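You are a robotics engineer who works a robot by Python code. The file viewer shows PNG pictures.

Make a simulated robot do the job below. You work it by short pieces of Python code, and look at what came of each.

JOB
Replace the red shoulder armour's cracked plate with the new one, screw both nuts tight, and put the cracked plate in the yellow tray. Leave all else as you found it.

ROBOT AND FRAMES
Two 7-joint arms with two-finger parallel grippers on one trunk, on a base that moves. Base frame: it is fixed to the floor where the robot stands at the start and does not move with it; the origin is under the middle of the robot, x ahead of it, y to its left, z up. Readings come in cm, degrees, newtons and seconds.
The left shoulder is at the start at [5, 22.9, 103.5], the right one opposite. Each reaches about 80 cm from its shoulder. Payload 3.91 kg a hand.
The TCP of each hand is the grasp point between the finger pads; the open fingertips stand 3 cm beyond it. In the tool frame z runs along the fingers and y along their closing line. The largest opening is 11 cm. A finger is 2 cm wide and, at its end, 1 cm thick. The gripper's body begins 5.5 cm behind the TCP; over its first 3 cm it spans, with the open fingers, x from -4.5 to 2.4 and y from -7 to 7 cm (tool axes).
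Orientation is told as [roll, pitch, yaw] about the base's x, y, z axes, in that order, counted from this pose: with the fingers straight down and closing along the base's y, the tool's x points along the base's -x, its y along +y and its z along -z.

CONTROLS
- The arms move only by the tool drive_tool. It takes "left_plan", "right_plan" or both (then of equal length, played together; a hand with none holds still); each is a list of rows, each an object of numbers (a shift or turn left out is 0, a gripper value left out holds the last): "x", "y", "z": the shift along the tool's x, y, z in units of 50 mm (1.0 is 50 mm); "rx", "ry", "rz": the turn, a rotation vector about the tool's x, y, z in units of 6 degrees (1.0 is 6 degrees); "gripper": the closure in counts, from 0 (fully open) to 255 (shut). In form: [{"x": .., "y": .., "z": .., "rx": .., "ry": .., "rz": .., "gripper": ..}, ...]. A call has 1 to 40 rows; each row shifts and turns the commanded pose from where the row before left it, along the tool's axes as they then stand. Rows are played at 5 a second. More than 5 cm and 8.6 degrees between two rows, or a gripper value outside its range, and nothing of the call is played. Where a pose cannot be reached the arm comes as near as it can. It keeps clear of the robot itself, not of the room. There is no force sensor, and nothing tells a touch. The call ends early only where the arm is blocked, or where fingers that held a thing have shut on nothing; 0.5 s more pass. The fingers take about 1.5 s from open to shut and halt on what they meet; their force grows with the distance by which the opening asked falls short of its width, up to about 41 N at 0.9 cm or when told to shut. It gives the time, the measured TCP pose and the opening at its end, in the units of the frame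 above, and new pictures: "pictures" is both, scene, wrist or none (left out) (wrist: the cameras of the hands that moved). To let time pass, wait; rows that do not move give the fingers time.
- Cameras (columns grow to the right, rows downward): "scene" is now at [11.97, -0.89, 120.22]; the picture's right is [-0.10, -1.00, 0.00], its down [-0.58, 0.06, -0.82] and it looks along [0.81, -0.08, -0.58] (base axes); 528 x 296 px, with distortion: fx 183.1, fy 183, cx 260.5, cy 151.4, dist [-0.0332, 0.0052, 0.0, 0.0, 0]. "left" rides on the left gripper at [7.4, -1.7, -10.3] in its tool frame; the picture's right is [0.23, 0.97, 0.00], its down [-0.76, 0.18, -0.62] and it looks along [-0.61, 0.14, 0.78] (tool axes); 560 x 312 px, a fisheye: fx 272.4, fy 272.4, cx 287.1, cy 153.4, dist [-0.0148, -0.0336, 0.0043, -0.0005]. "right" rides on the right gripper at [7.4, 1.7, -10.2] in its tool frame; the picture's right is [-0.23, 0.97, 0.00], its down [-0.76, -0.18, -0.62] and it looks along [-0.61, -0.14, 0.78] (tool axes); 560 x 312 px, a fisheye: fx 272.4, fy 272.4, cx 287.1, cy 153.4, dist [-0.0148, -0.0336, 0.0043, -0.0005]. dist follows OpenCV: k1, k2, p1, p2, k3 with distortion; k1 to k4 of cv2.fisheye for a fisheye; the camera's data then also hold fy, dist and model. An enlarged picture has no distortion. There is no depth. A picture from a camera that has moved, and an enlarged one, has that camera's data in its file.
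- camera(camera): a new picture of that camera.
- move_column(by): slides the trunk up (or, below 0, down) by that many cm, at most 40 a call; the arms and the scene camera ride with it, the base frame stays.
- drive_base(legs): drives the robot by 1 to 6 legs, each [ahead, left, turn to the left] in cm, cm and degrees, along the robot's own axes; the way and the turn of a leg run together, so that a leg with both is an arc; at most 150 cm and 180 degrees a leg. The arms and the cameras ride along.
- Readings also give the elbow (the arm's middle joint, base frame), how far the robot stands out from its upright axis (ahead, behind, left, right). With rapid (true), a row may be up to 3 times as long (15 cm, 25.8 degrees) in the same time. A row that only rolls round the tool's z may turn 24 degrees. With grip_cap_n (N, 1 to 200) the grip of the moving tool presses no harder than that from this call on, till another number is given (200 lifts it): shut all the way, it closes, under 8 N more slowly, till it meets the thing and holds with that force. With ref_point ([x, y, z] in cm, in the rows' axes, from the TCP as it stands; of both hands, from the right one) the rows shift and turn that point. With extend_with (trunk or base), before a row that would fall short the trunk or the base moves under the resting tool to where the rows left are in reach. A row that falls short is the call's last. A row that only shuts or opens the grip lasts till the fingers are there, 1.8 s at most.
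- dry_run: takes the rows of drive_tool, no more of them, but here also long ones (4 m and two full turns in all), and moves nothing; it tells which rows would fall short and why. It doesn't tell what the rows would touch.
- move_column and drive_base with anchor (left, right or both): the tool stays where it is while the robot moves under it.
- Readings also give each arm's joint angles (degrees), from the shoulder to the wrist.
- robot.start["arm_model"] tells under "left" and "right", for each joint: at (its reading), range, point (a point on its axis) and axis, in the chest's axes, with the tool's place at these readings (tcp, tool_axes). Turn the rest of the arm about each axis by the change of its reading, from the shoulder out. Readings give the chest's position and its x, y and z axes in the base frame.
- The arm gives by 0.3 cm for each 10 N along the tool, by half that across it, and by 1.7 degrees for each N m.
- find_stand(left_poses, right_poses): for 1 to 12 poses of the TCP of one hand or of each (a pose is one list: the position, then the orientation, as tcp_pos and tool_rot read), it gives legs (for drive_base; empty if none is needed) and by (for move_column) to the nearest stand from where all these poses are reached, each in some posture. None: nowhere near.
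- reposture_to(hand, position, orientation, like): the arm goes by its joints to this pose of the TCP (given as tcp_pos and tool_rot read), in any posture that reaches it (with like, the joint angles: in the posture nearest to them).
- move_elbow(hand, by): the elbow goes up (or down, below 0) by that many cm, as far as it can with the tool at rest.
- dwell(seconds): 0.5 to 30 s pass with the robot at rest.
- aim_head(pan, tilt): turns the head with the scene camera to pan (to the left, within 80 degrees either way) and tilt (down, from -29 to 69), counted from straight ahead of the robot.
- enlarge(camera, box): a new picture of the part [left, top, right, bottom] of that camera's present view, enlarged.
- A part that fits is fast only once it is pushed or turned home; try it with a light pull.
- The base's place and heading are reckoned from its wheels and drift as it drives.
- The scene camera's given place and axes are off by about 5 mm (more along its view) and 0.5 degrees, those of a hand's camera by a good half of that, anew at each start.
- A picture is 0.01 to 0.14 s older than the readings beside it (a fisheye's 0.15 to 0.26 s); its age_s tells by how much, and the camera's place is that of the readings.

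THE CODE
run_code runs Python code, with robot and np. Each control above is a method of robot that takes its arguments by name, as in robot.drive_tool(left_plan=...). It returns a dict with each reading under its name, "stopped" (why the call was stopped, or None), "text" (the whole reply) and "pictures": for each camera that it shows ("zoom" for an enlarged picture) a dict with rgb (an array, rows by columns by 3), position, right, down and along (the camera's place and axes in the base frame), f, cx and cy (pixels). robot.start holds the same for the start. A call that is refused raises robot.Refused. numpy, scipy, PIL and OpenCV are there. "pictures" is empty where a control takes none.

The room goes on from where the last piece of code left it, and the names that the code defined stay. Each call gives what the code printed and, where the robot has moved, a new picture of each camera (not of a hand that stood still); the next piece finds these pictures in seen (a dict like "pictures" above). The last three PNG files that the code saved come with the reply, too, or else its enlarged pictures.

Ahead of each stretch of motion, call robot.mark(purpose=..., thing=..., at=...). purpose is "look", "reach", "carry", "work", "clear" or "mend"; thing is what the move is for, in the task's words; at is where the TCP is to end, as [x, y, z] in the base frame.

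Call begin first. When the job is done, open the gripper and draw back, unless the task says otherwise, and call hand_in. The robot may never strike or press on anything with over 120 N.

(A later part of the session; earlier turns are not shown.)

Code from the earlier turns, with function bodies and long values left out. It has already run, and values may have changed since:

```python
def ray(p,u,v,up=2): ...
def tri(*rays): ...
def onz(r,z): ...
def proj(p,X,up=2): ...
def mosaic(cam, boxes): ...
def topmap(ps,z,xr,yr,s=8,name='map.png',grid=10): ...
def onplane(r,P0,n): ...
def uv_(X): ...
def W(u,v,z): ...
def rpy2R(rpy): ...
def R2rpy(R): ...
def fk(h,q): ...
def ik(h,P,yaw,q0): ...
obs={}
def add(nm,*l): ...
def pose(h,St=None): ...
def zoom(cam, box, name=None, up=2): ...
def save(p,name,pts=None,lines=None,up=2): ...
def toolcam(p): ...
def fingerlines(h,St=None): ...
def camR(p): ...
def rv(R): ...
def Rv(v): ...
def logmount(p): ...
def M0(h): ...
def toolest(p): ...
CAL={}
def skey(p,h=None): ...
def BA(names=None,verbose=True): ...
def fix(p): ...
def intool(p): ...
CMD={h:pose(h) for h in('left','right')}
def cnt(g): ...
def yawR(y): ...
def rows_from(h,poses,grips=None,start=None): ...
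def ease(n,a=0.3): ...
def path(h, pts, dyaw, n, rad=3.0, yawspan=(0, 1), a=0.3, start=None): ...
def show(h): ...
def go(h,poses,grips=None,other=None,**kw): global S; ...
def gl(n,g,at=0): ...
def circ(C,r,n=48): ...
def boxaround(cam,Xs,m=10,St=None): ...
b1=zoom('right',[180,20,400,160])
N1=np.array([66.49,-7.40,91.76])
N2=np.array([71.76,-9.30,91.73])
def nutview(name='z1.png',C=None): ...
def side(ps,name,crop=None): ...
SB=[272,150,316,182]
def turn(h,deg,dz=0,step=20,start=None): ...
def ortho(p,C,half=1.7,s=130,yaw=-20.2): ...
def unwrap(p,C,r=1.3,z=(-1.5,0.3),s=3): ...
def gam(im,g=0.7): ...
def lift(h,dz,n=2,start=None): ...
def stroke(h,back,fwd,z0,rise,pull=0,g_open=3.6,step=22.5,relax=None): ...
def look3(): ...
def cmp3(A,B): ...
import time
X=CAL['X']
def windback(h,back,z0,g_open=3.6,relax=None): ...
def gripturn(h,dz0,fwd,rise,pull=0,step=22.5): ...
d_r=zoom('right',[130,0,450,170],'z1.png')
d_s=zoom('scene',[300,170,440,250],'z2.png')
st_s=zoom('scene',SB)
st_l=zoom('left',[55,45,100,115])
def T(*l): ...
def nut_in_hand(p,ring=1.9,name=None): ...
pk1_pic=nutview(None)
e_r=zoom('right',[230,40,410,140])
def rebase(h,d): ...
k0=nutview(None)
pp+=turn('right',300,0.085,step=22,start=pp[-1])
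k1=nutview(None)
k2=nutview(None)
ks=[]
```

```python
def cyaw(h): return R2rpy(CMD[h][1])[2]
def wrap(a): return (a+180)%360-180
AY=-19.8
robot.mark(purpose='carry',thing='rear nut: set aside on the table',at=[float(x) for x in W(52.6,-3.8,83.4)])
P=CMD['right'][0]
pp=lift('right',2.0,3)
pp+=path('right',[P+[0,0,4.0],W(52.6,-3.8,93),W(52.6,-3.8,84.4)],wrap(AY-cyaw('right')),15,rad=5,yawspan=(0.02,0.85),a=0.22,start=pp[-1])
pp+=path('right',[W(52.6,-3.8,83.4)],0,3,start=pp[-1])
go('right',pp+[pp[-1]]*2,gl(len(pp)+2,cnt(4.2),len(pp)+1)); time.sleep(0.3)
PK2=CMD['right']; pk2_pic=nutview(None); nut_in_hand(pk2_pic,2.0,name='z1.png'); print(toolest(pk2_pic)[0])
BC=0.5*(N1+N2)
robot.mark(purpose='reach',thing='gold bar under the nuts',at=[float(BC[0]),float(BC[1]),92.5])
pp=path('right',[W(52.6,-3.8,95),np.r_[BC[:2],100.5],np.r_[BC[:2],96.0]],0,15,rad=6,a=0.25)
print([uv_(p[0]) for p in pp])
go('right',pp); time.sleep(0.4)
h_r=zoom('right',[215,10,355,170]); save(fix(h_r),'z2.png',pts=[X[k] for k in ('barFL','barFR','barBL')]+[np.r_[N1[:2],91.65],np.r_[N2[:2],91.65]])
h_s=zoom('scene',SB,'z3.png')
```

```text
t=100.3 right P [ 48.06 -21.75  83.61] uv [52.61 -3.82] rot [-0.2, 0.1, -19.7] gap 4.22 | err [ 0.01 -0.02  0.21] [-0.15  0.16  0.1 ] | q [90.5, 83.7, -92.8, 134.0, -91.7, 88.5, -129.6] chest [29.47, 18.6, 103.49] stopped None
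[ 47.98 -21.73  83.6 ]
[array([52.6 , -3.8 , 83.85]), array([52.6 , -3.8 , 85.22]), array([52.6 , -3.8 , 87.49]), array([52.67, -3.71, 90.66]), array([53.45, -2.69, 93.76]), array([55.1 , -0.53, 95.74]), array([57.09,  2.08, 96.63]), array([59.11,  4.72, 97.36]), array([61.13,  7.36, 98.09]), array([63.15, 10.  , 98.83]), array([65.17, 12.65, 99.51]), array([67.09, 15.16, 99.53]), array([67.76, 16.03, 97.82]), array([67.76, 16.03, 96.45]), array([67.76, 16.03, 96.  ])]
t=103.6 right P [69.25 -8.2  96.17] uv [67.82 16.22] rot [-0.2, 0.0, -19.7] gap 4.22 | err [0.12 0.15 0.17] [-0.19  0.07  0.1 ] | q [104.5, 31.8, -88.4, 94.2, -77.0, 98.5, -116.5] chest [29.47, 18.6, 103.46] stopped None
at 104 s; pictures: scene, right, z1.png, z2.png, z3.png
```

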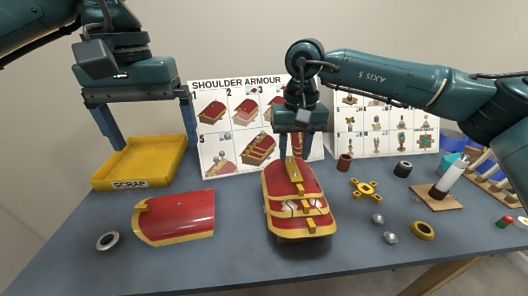

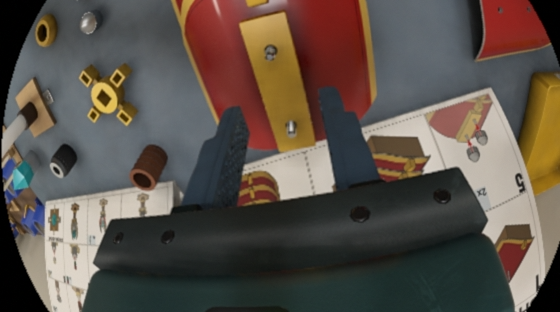

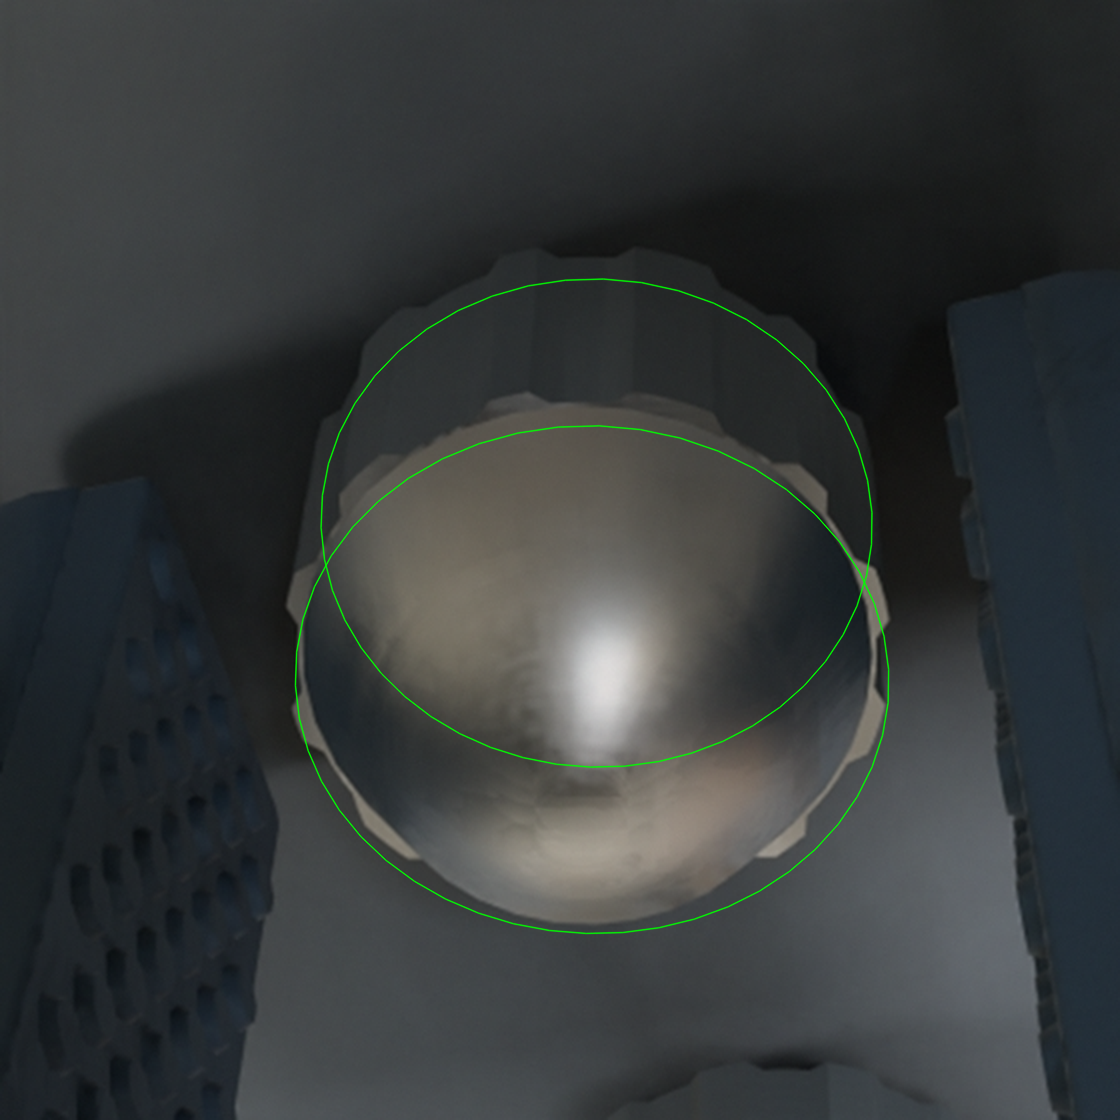

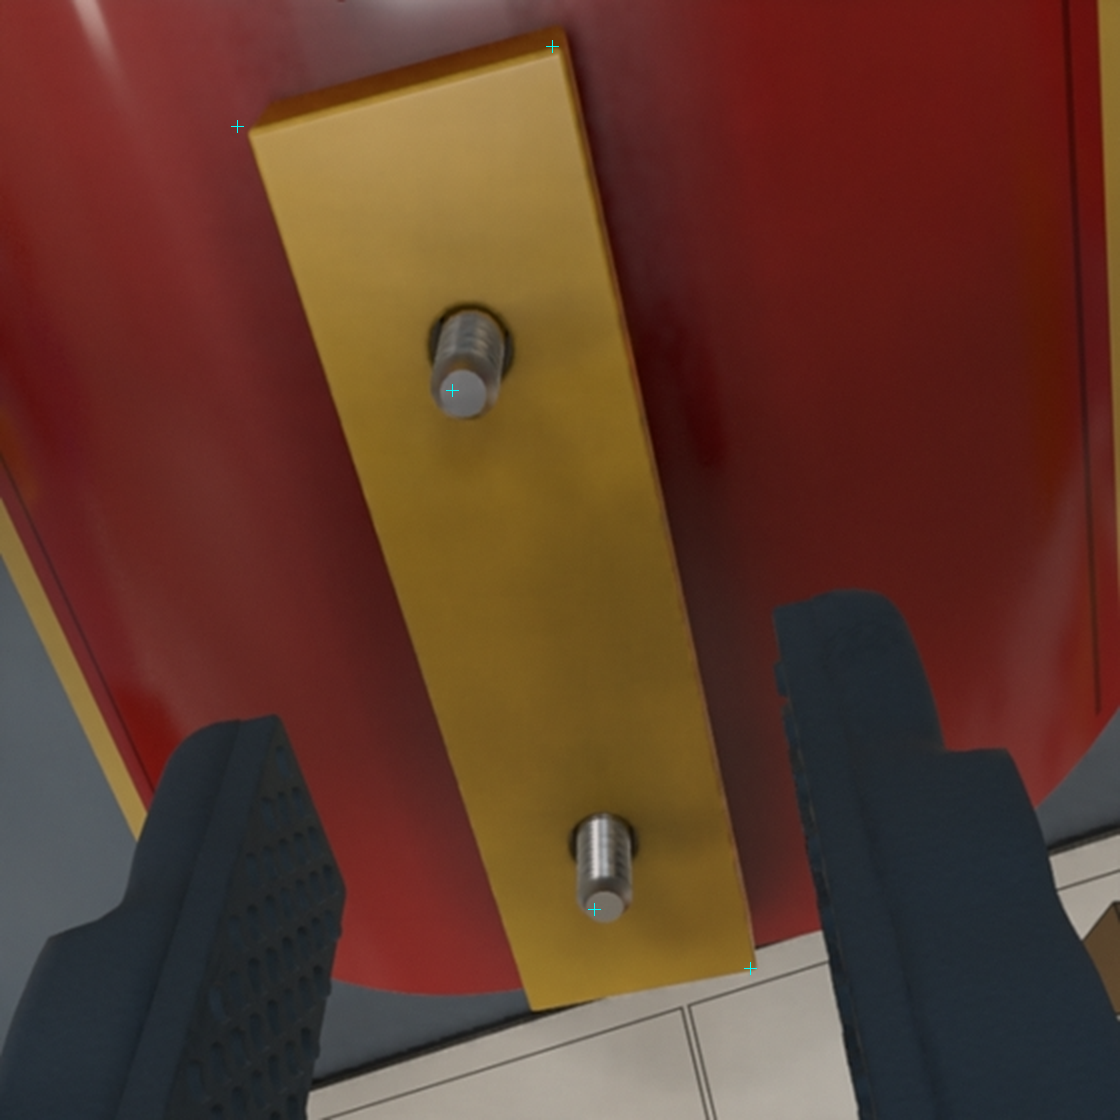

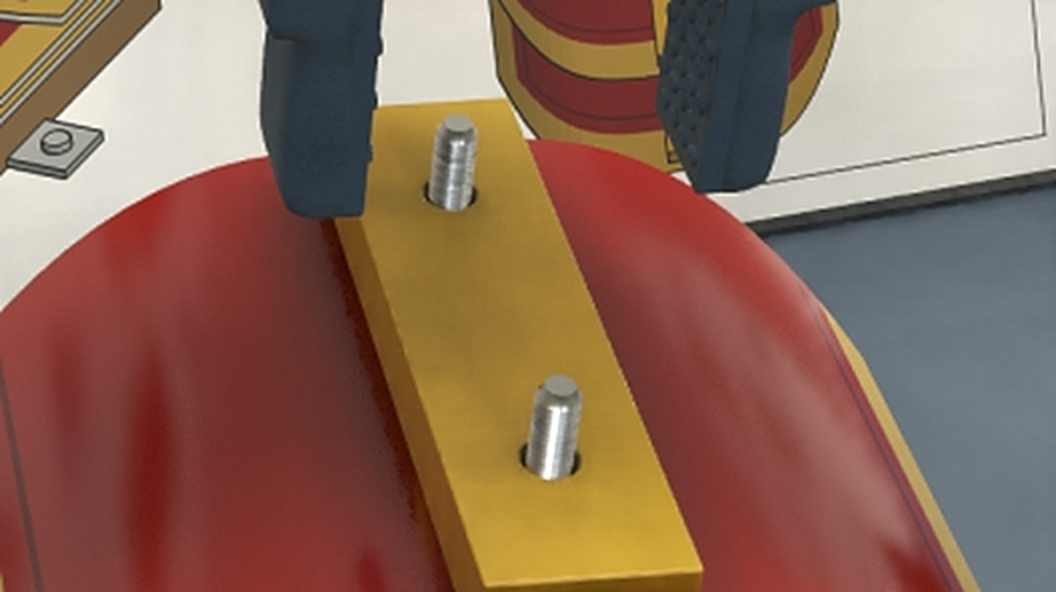

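```python
add('stud1',(h_r,463,393.5),(h_s,559,386),(e_r,772,346.5)); add('stud2',(h_r,604.5,906),(h_s,457,122))
add('barFL',(h_r,561,48),(h_s,484,586),(e_r,982,315)); add('barFR',(h_r,250,133),(h_s,702,572),(e_r,900,65))
add('barBL',(h_r,754,967),(e_r,227,737)); obs['barBR']=[(b1,14,592),(h_r,533,1011),(h_s,510,98),(e_r,98,568)]
add('nut2ring',(e_r,309,616))
add('blockFR',(d_r,78,839),(d_s,195,489)); add('sockA',(d_r,416,260),(d_s,441,204)); add('sockB',(d_r,318,352),(d_s,417,188)); add('sockC',(d_r,245,263),(d_s,385,167))
BA(); X=CAL['X']
Pt,Rt=CAL['T'][skey(h_r)]; print('tool',Pt,uv_(Pt),R2rpy(Rt),'cmd',CMD['right'][0])
d=X['stud2']-X['stud1']; print(np.degrees(np.arctan2(d[1],d[0])),np.linalg.norm(d))
d=X['barBL']+X['barBR']-X['barFL']-X['barFR']; print(np.degrees(np.arctan2(d[1],d[0])),np.linalg.norm(d)/2)
```

```text
cost 49.33868303836252 390 max 2.3374810108629247
mount [[ 0.14  0.01  0.27 -0.05  0.16 -0.18]
 [-0.02  0.26  0.03 -0.01 -0.18 -0.07]
 [-0.23 -0.17  0.2  -0.12 -0.1  -0.  ]] 
sd [[0.05 0.04 0.05 0.12 0.16 0.09]
 [0.04 0.03 0.05 0.1  0.14 0.09]
 [0.08 0.09 0.06 0.13 0.1  0.07]] fg [0.97 0.06 3.  ]
barFL [64.95 -5.38 90.32] [62.82 17.38 90.32] [0.03 0.03 0.06]
barFR [64.02 -7.97 90.32] [62.83 14.62 90.32] [0.03 0.03 0.06]
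barBL [74.33 -8.7  90.25] [72.76 17.51 90.25] [0.04 0.03 0.07]
tab3FL [61.71 -5.09 90.86] [59.67 16.54 90.86] [0.04 0.04 0.07]
tab3FR [61.32 -6.18 90.81] [59.68 15.37 90.81] [0.04 0.04 0.07]
nut1ring [66.5  -7.4  91.72] [64.97 16.01 91.72] [0.03 0.03 0.06]
nut2ring [71.8  -9.31 91.65] [70.59 16.06 91.65] [0.04 0.03 0.07]
hole1 [75.12 19.62 84.16] [63.72 44.35 84.16] [0.08 0.06 0.11]
hole2 [73.91 14.14 84.15] [64.49 38.79 84.15] [0.07 0.05 0.1 ]
goldcornerRear [66.89 13.64 81.13] [58.07 35.9  81.13] [0.06 0.05 0.11]
goldcornerFront [69.73 26.65 81.31] [56.24 49.09 81.31] [0.08 0.07 0.14]
cornerRear [66.23 14.1  80.21] [57.29 36.11 80.21] [0.06 0.05 0.11]
cornerFront [68.85 26.28 80.17] [55.55 48.43 80.17] [0.08 0.07 0.13]
ntabFnear [76.56 28.88 85.93] [61.88 53.54 85.93] [0.1  0.08 0.13]
ntabFfar [77.63 28.69 85.97] [62.94 53.73 85.97] [0.1  0.08 0.13]
ntabBnear [76.07 26.59 85.26] [62.21 51.23 85.26] [0.1  0.08 0.13]
posterTL [100.33   9.83 106.27] [ 90.76  43.87 106.27] [0.22 0.07 0.11]
posterBL [85.35 12.55 80.42] [75.76 41.25 80.42] [0.15 0.07 0.17]
posterBR [ 77.71 -28.69  80.35] [82.83 -0.09 80.35] [0.18 0.18 0.25]
trayFR [87.24 22.1  84.21] [74.24 50.87 84.21] [0.16 0.09 0.16]
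barBR [ 73.42 -11.33  90.24] [72.81 14.72 90.24] [0.05 0.03 0.08]
crackL [59.64 -2.16 88.58] [56.72 18.56 88.58] [0.04 0.04 0.07]
crackRback [59.75 -8.65 88.85] [59.06 12.51 88.85] [0.04 0.04 0.12]
stud1 [66.54 -7.41 91.56] [65.01 16.02 91.56] [0.03 0.03 0.07]
stud2 [71.76 -9.24 91.63] [70.54 16.11 91.63] [0.1  0.07 0.14]
blockFR [54.68 -9.12 79.95] [54.46 10.32 79.95] [0.05 0.06 0.08]
sockA [ 59.62 -25.76  79.97] [64.85 -3.59 79.97] [0.05 0.05 0.12]
sockB [ 59.49 -23.9   81.76] [64.08 -1.89 81.76] [0.05 0.05 0.1 ]
sockC [ 60.93 -23.75  81.6 ] [65.38 -1.25 81.6 ] [0.05 0.05 0.09]
tool [69.19 -8.23 96.17] [67.78 16.17 96.17] [ -0.19  -0.   -19.74] cmd [69.12 -8.35 96.  ]
-19.22264910483041 5.530758341904849
-19.569519130287123 9.964747230327061
at 104 s; pictures: none, as the robot has not moved
```

```python
AY=-19.6; S1_=np.array([66.52,-7.40,91.6]); S2_=np.array([71.79,-9.28,91.6]); BC=0.5*(S1_+S2_)
CMD['right']=(Pt.copy(),CMD['right'][1])
pp=path('right',[np.r_[BC[:2],92.5]],0.1,5)
go('right',pp+[pp[-1]]*2,gl(7,255,6)); time.sleep(0.3)
BOX_B=[215,10,355,200]
bar_g=zoom('right',BOX_B,'z1.png'); print(toolest(bar_g)[0]); BARG=CMD['right']
robot.mark(purpose='carry',thing='gold bar: set aside on the table',at=[float(x) for x in W(56,3.2,83.2)])
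pp=path('right',[np.r_[BC[:2],95.3]],0,6)
go('right',pp); time.sleep(0.3)
bar_u=zoom('right',BOX_B,'z2.png'); bar_us=zoom('scene',SB,'z3.png'); print(toolest(bar_u)[0])
```

```text
t=105.7 right P [69.17 -8.46 92.37] uv [67.84 15.94] rot [-0.2, 0.1, -19.7] gap 2.68 | err [ 0.02 -0.12 -0.13] [-0.15  0.16  0.  ] | q [100.8, 32.9, -90.0, 96.7, -80.3, 95.0, -115.8] chest [29.46, 18.6, 103.46] stopped None
[69.12 -8.37 92.37]
t=107.2 right P [69.07 -8.47 95.19] uv [67.75 15.9 ] rot [-0.2, 0.0, -19.7] gap 2.68 | err [-0.09 -0.13 -0.11] [-0.19  0.07 -0.  ] | q [103.2, 32.4, -88.2, 95.1, -78.0, 98.0, -116.3] chest [29.47, 18.6, 103.46] stopped None
[69.09 -8.46 95.2 ]
at 107 s; pictures: scene, right, z1.png, z2.png, z3.png
```

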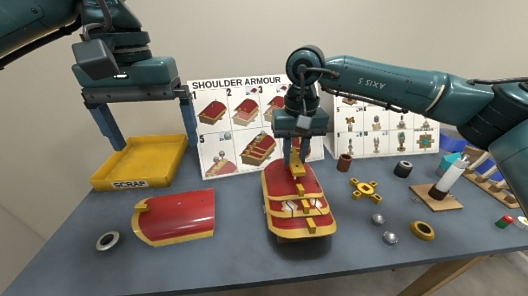

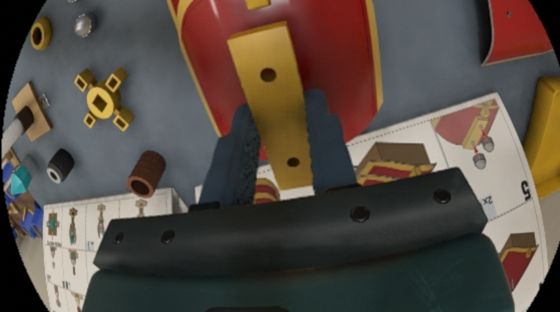

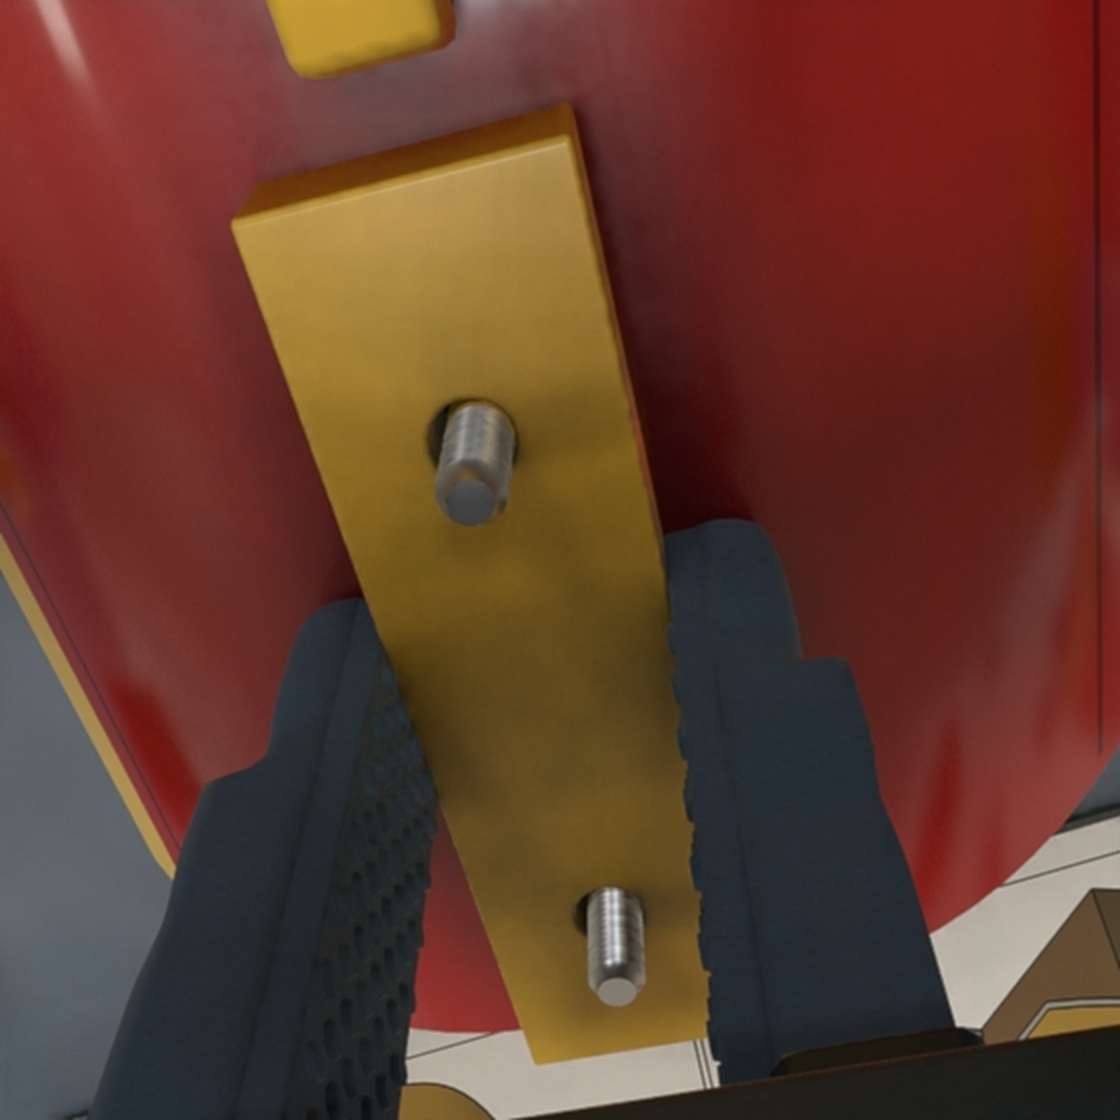

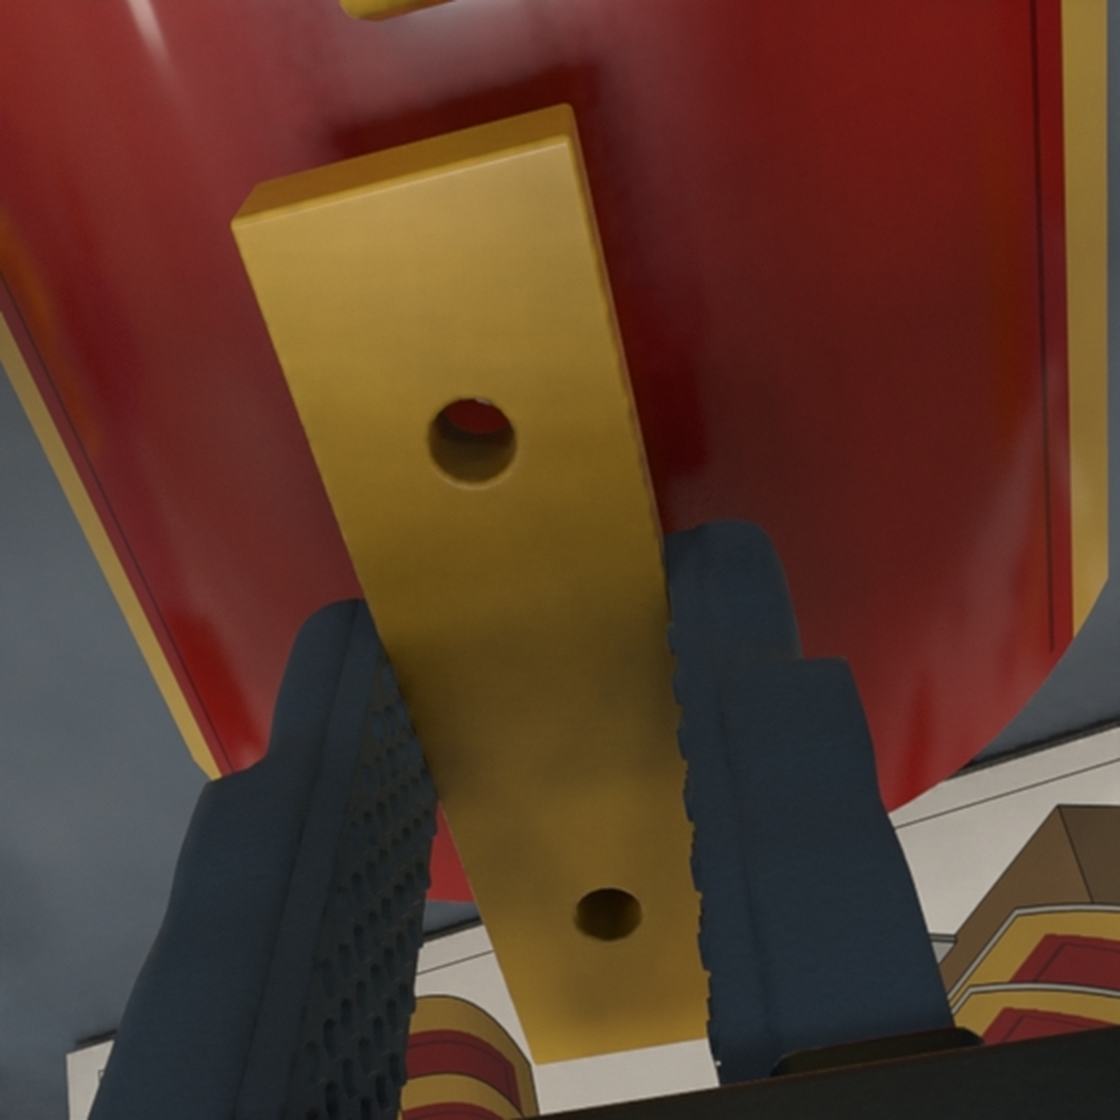

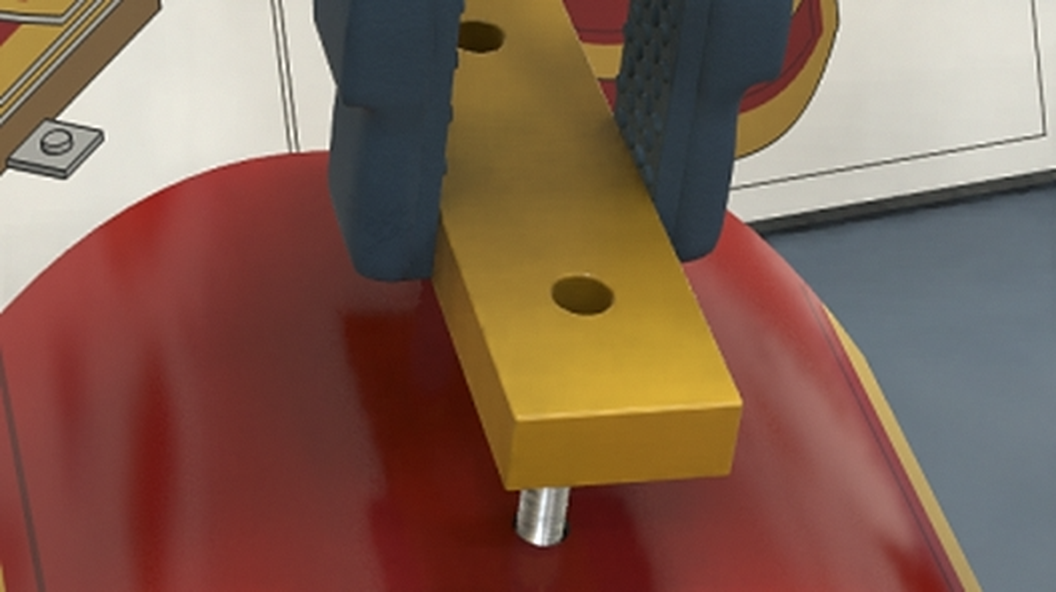

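```python
pp=path('right',[W(56,3.0,95.5),W(56,3.0,84.2)],0,13,rad=5,a=0.25)
pp+=path('right',[W(56,3.0,83.17)],0,3,start=pp[-1])
go('right',pp); bar_d=zoom('right',BOX_B); print(toolest(bar_d)[0])
go('right',[CMD['right']],[cnt(4.0)]); time.sleep(0.3)
PKB=CMD['right']; bar_p=zoom('right',BOX_B); print(toolest(bar_p)[0]); side([bar_u,bar_p],'z1.png')
a_=np.radians(AY); EA=np.array([np.cos(a_),np.sin(a_),0]); EB=np.array([-np.sin(a_),np.cos(a_),0])
def A(a,b,z): return np.r_[(S1_+a*EA+b*EB)[:2],z]
def ab(P): d=np.array(P)-S1_; return np.array([d@EA,d@EB,P[2]])
print('tab3 front',ab(X['tab3FL']),ab(X['tab3FR']))
robot.mark(purpose='reach',thing='top plate of the shoulder armour',at=[float(x) for x in A(-4.1,0,92.5)])
pp=path('right',[W(56,3.0,96.5),A(-4.1,0,98),A(-4.1,0,95.2)],0,14,rad=4,a=0.25)
go('right',pp,gl(14,cnt(3.0),6)); time.sleep(0.4)
t3_r=zoom('right',[200,0,370,200]); save(fix(t3_r),'z2.png',pts=[X['tab3FL'],X['tab3FR'],S1_,S2_]); print(toolest(t3_r)[0])
t3_s=zoom('scene',[255,150,345,235],'z3.png')
```

```text
t=110.7 right P [ 53.43 -16.59  83.11] uv [55.87  2.88] rot [-0.2, 0.0, -19.7] gap 2.68 | err [-0.16 -0.07 -0.06] [-0.19  0.07 -0.  ] | q [92.2, 67.0, -95.5, 129.6, -91.6, 87.0, -117.4] chest [29.46, 18.6, 103.48] stopped None
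[ 53.44 -16.57  83.14]
t=111.3 right P [ 53.43 -16.59  83.1 ] uv [55.87  2.88] rot [-0.2, 0.0, -19.7] gap 4.09 | err [-0.16 -0.07 -0.07] [-0.19  0.07 -0.  ] | q [92.2, 67.0, -95.5, 129.6, -91.6, 87.0, -117.4] chest [29.47, 18.6, 103.48] stopped None
[ 53.44 -16.57  83.13]
tab3 front [-5.3   0.57 90.86] [-5.31 -0.59 90.81]
t=114.5 right P [62.58 -6.13 95.  ] uv [60.85 15.86] rot [-0.1, -0.1, -19.7] gap 2.98 | err [-0.08 -0.11 -0.2 ] [-0.13 -0.06 -0.  ] | q [104.6, 37.8, -87.3, 111.4, -75.0, 96.7, -105.2] chest [29.47, 18.6, 103.5] stopped None
[62.61 -6.12 95.02]
at 115 s; pictures: scene, right, z1.png, z2.png, z3.png
```

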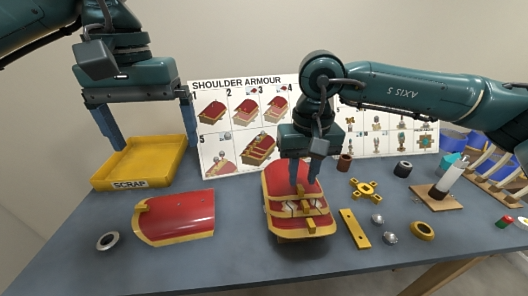

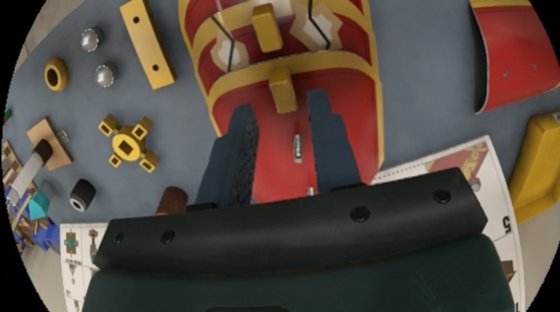

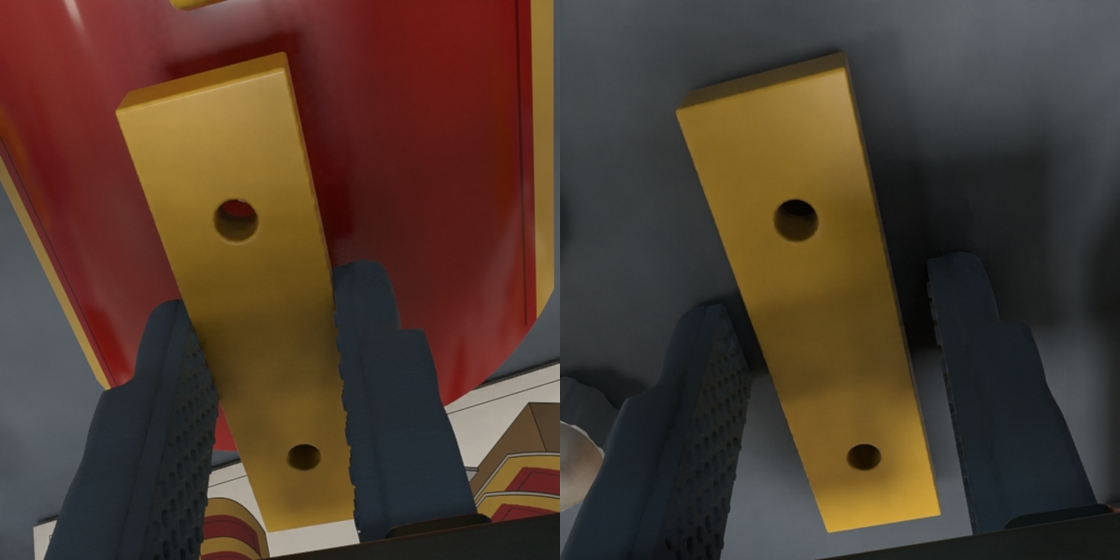

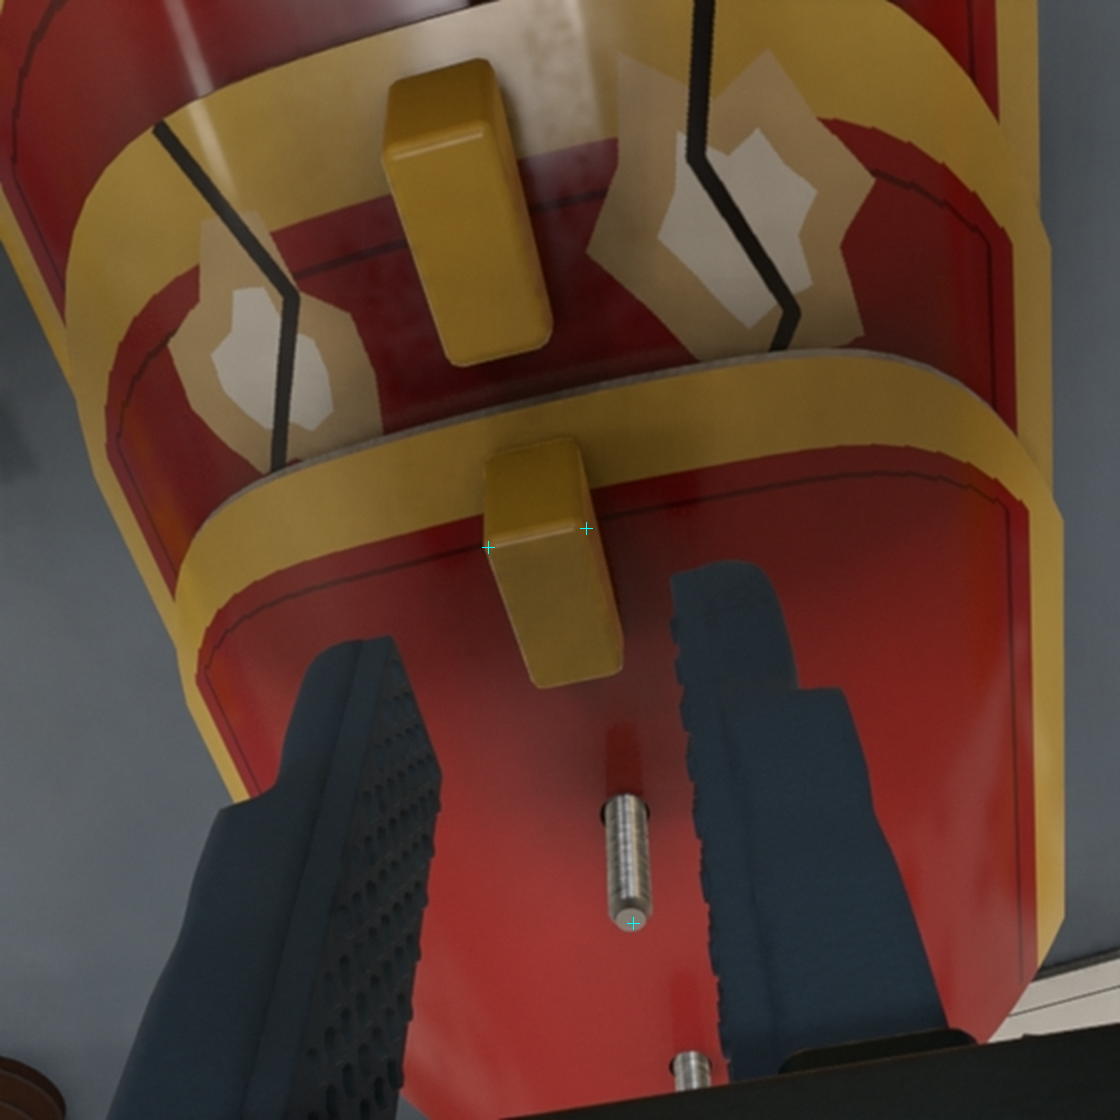

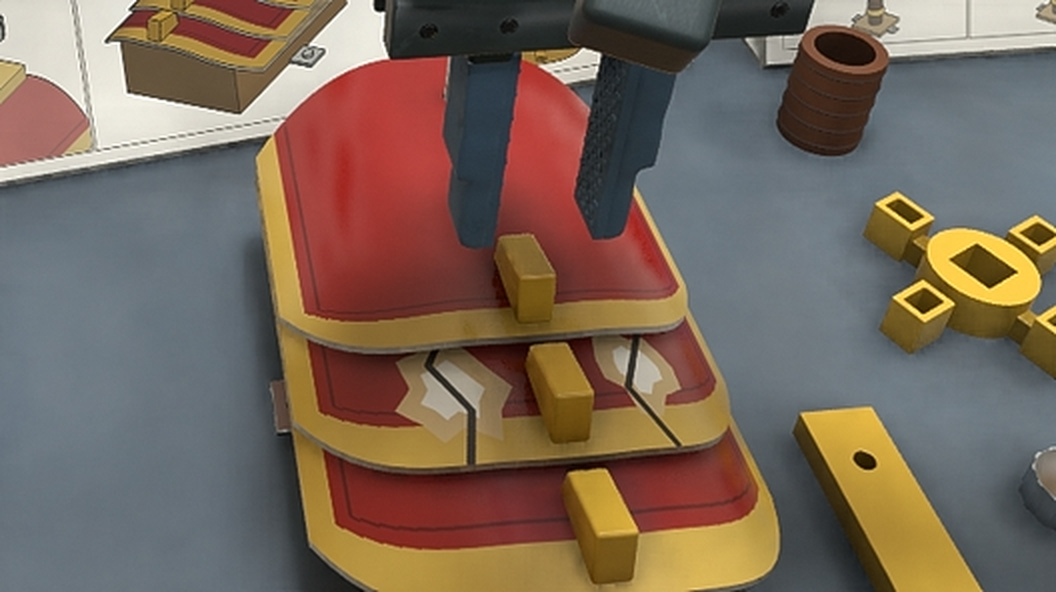

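```python
add('tab3FL',(t3_r,581,527)); add('tab3FR',(t3_r,487,546)); add('stud1',(t3_r,630,920)); add('crackL',(t3_r,697,162),(t3_s,471,412))
add('tab2FL',(t3_r,490,132),(t3_s,554,398)); add('tab2FR',(t3_r,384,162),(t3_s,595,396)); add('crackR',(t3_r,291,296),(t3_s,631,385))
BA(verbose=False); X=CAL['X']
for k in ('tab2FL','tab2FR','tab3FL','tab3FR','stud1','crackL','crackR'): print(k,ab(X[k]))
print('hole1 top plate', ab(onplane(ray(fix(t3_r),625,811),S1_,EA)))
Pt,Rt=CAL['T'][skey(t3_r)]; print('tool',ab(Pt),'cmd',ab(CMD['right'][0]))
CMD['right']=(Pt.copy(),CMD['right'][1])
pp=path('right',[A(-4.05,0,92.42)],0,5)
go('right',pp+[pp[-1]],gl(6,255,5)); time.sleep(0.3)
BOX_P=[200,40,370,200]
p3_g=zoom('right',BOX_P,'z1.png'); print(ab(toolest(p3_g)[0])); P3G=CMD['right']
LB=[40,0,160,125]
p3_gl=zoom('left',LB,'z2.png')
```

```text
tab2FL [-9.3   0.52 90.17]
tab2FR [-9.29 -0.64 90.11]
tab3FL [-5.31  0.55 90.85]
tab3FR [-5.32 -0.59 90.81]
stud1 [ 0.02 -0.01 91.54]
crackL [-8.26  2.57 88.53]
crackR [-8.   -2.38 88.73]
hole1 top plate [-0.   -0.01 89.03]
tool [-4.12 -0.09 95.05] cmd [-4.1 -0.  95.2]
t=116.6 right P [62.79 -6.07 92.38] uv [61.02 15.98] rot [-0.1, -0.1, -19.7] gap 1.06 | err [ 0.09 -0.03 -0.04] [-0.13 -0.06 -0.  ] | q [103.1, 38.1, -90.1, 112.8, -77.5, 93.5, -104.9] chest [29.4, 18.63, 103.46] stopped None
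[-4.02 -0.03 92.37]
at 117 s; pictures: scene, right, z1.png, z2.png
```

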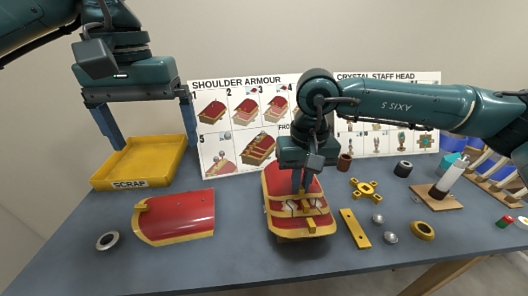

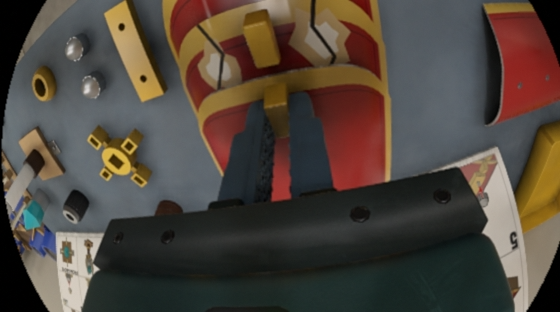

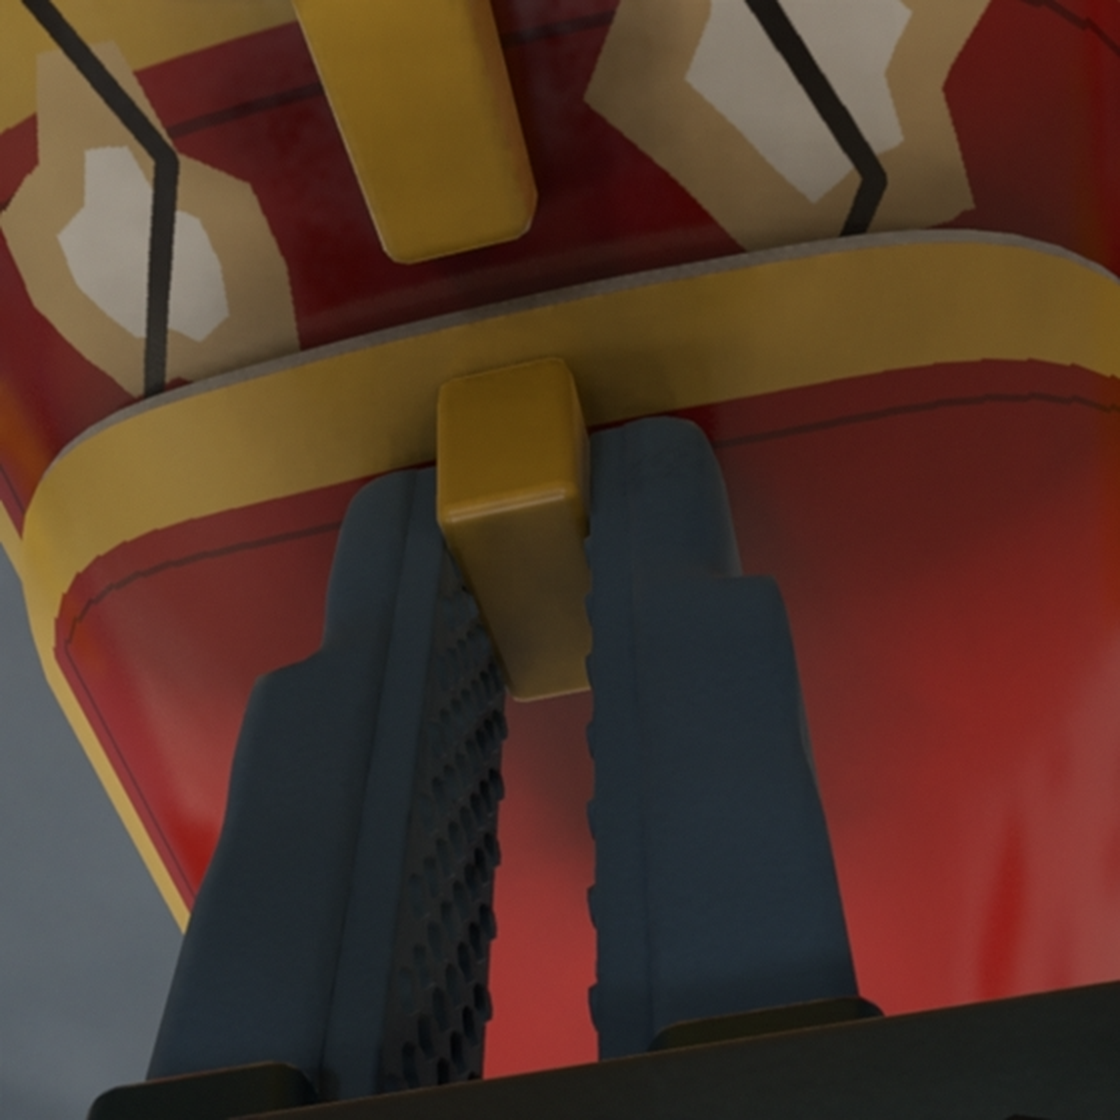

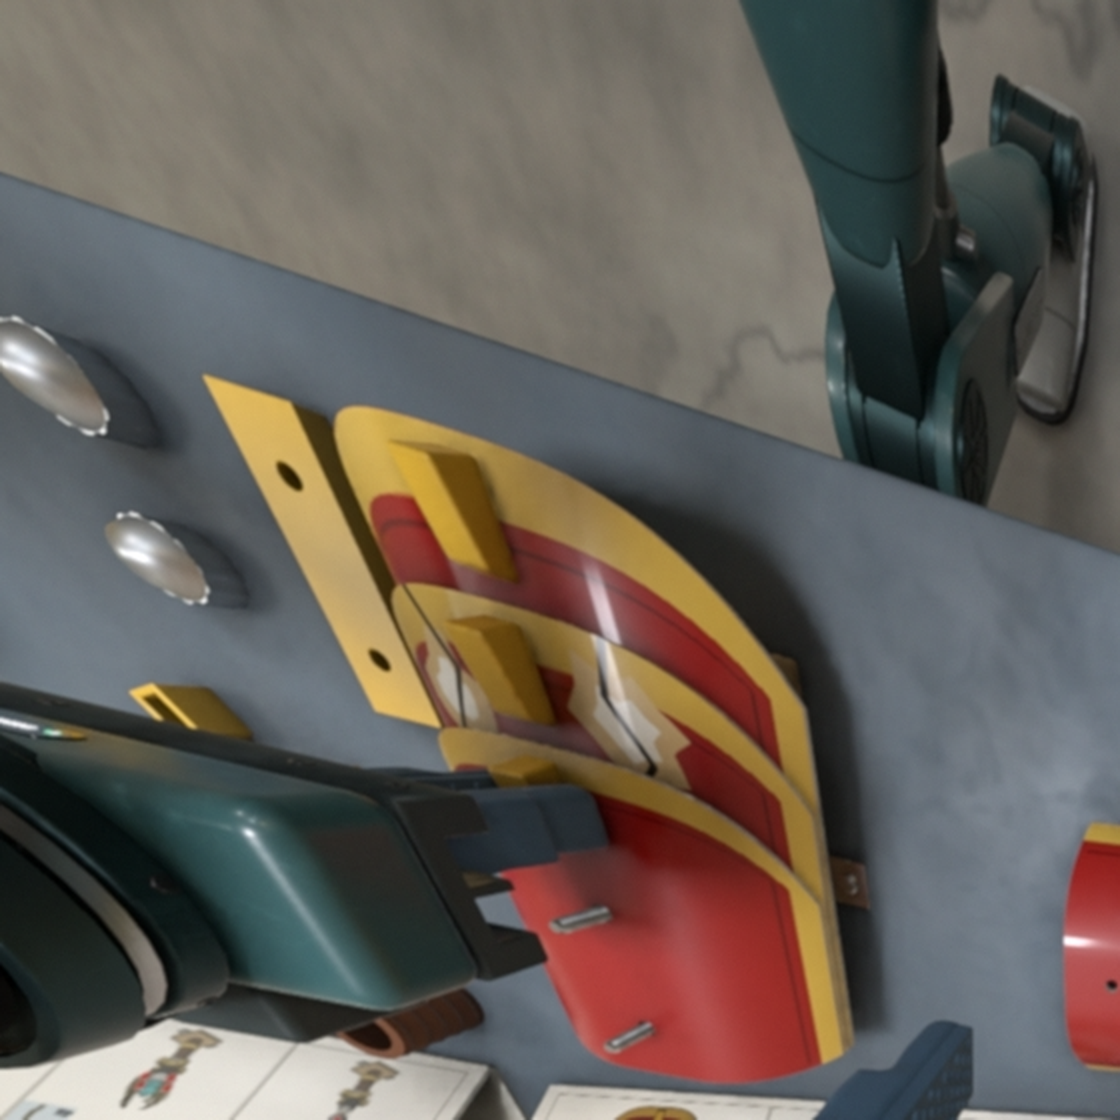

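```python
LB2=[48,30,150,120]
p3_gl=zoom('left',LB2)
HOLD=A(-4,-19,100.2)
robot.mark(purpose='carry',thing='top plate: lift off and hold aside',at=[float(x) for x in HOLD])
pp=path('right',[CMD['right'][0]+[0,0,3.3]],0,7)
go('right',pp); time.sleep(0.3)
p3_u=zoom('right',BOX_P); print(ab(toolest(p3_u)[0])); p3_ul=zoom('left',LB2)
side([p3_g,p3_u],'z1.png'); side([p3_gl,p3_ul],'z2.png'); p3_us=zoom('scene',[255,140,345,215],'z3.png')
```

```text
t=118.3 right P [62.68 -6.07 95.75] uv [60.92 15.95] rot [0.0, -0.1, -19.7] gap 1.06 | err [-0.02 -0.03  0.03] [-0.03 -0.09 -0.  ] | q [106.0, 37.4, -87.4, 110.8, -73.8, 97.0, -105.4] chest [29.4, 18.63, 103.46] stopped None
[-4.09 -0.04 95.78]
at 118 s; pictures: scene, right, z1.png, z2.png, z3.png
```

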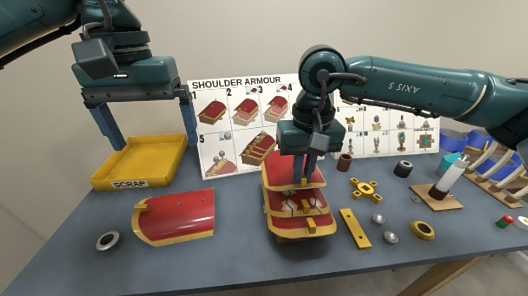

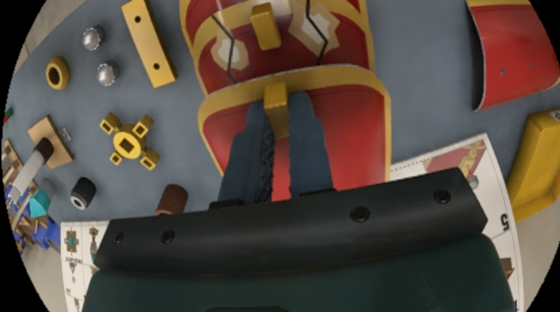

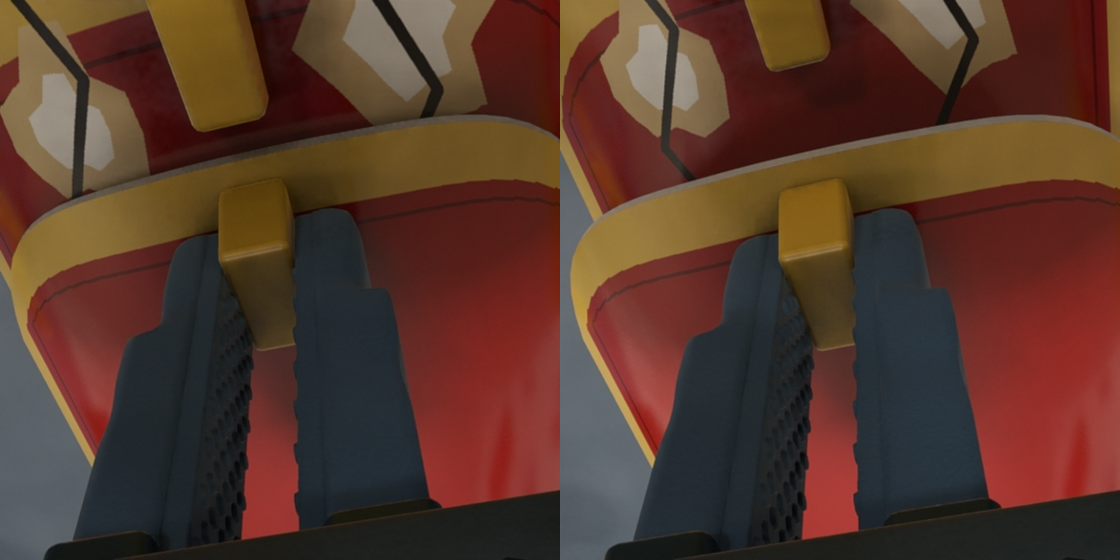

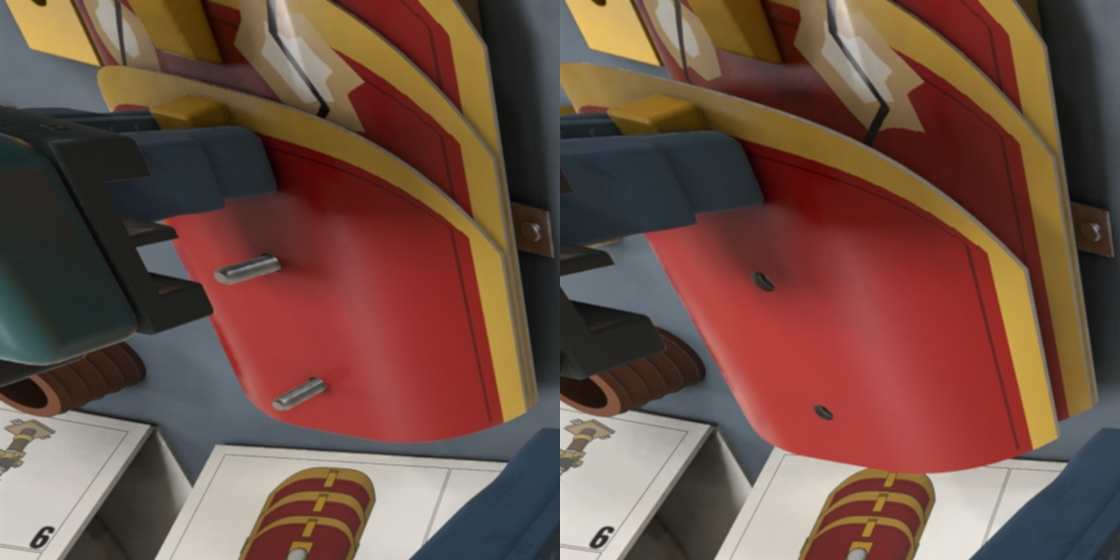

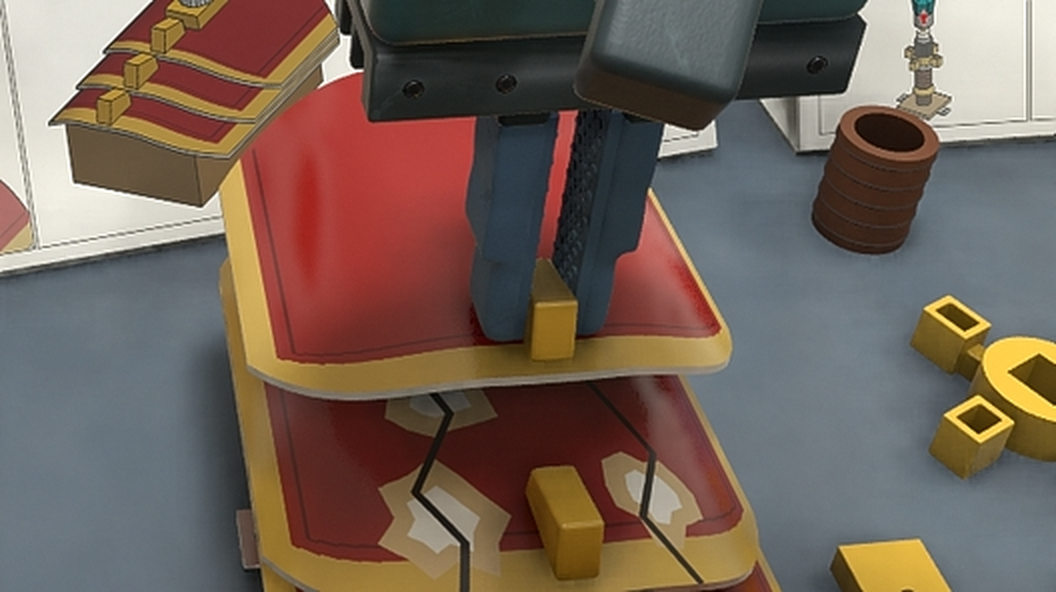

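```python
P3U=CMD['right']
HOLD=A(-4.05,-21,100.2)
pr=path('right',[A(-4.05,0,100.4),HOLD],0,13,rad=3,a=0.3)
print([ab(p[0]) for p in pr][:6])
n=25; pr+=[pr[-1]]*(n-len(pr))
CMD['left']=(CMD['left'][0],yawR(-19.55))
def withyaw(h,poses,dyaw,i0,i1,start=None):
    R=(start or CMD[h])[1]; e=np.r_[np.zeros(i0),ease(i1-i0,0.1),np.ones(len(poses)-i1)]
    return [(p[0],Rv([0,0,dyaw*f])@R) for p,f in zip(poses,e)]
pl_=withyaw('left',path('left',[A(-8.05,0,99.5),A(-8.05,0,94.8)],0,n,rad=4,a=0.4),179.95,0,24)
print([ (round(ab(l[0])[1],1),round(ab(r[0])[1],1)) for l,r in zip(pl_,pr)])
print(robot.dry_run(left_plan=rows_from('left',pl_),right_plan=rows_from('right',pr))['text'])
```

```text
[array([-4.05, -0.  , 96.07]), array([-4.05, -0.  , 97.11]), array([-4.05, -0.1 , 98.84]), array([ -4.05,  -1.89, 100.28]), array([ -4.05,  -4.6 , 100.36]), array([ -4.05,  -7.31, 100.33])]
[(np.float64(25.9), np.float64(-0.0)), (np.float64(25.6), np.float64(-0.0)), (np.float64(25.1), np.float64(-0.1)), (np.float64(24.5), np.float64(-1.9)), (np.float64(23.6), np.float64(-4.6)), (np.float64(22.5), np.float64(-7.3)), (np.float64(21.2), np.float64(-10.0)), (np.float64(19.7), np.float64(-12.7)), (np.float64(18.0), np.float64(-15.4)), (np.float64(16.1), np.float64(-17.9)), (np.float64(14.1), np.float64(-19.6)), (np.float64(12.2), np.float64(-20.7)), (np.float64(10.2), np.float64(-21.0)), (np.float64(8.2), np.float64(-21.0)), (np.float64(6.2), np.float64(-21.0)), (np.float64(4.3), np.float64(-21.0)), (np.float64(2.6), np.float64(-21.0)), (np.float64(1.3), np.float64(-21.0)), (np.float64(0.4), np.float64(-21.0)), (np.float64(0.0), np.float64(-21.0)), (np.float64(0.0), np.float64(-21.0)), (np.float64(0.0), np.float64(-21.0)), (np.float64(0.0), np.float64(-21.0)), (np.float64(0.0), np.float64(-21.0)),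 (np.float64(0.0), np.float64(-21.0))]
every row is in reach
at 118 s; pictures: scene
```

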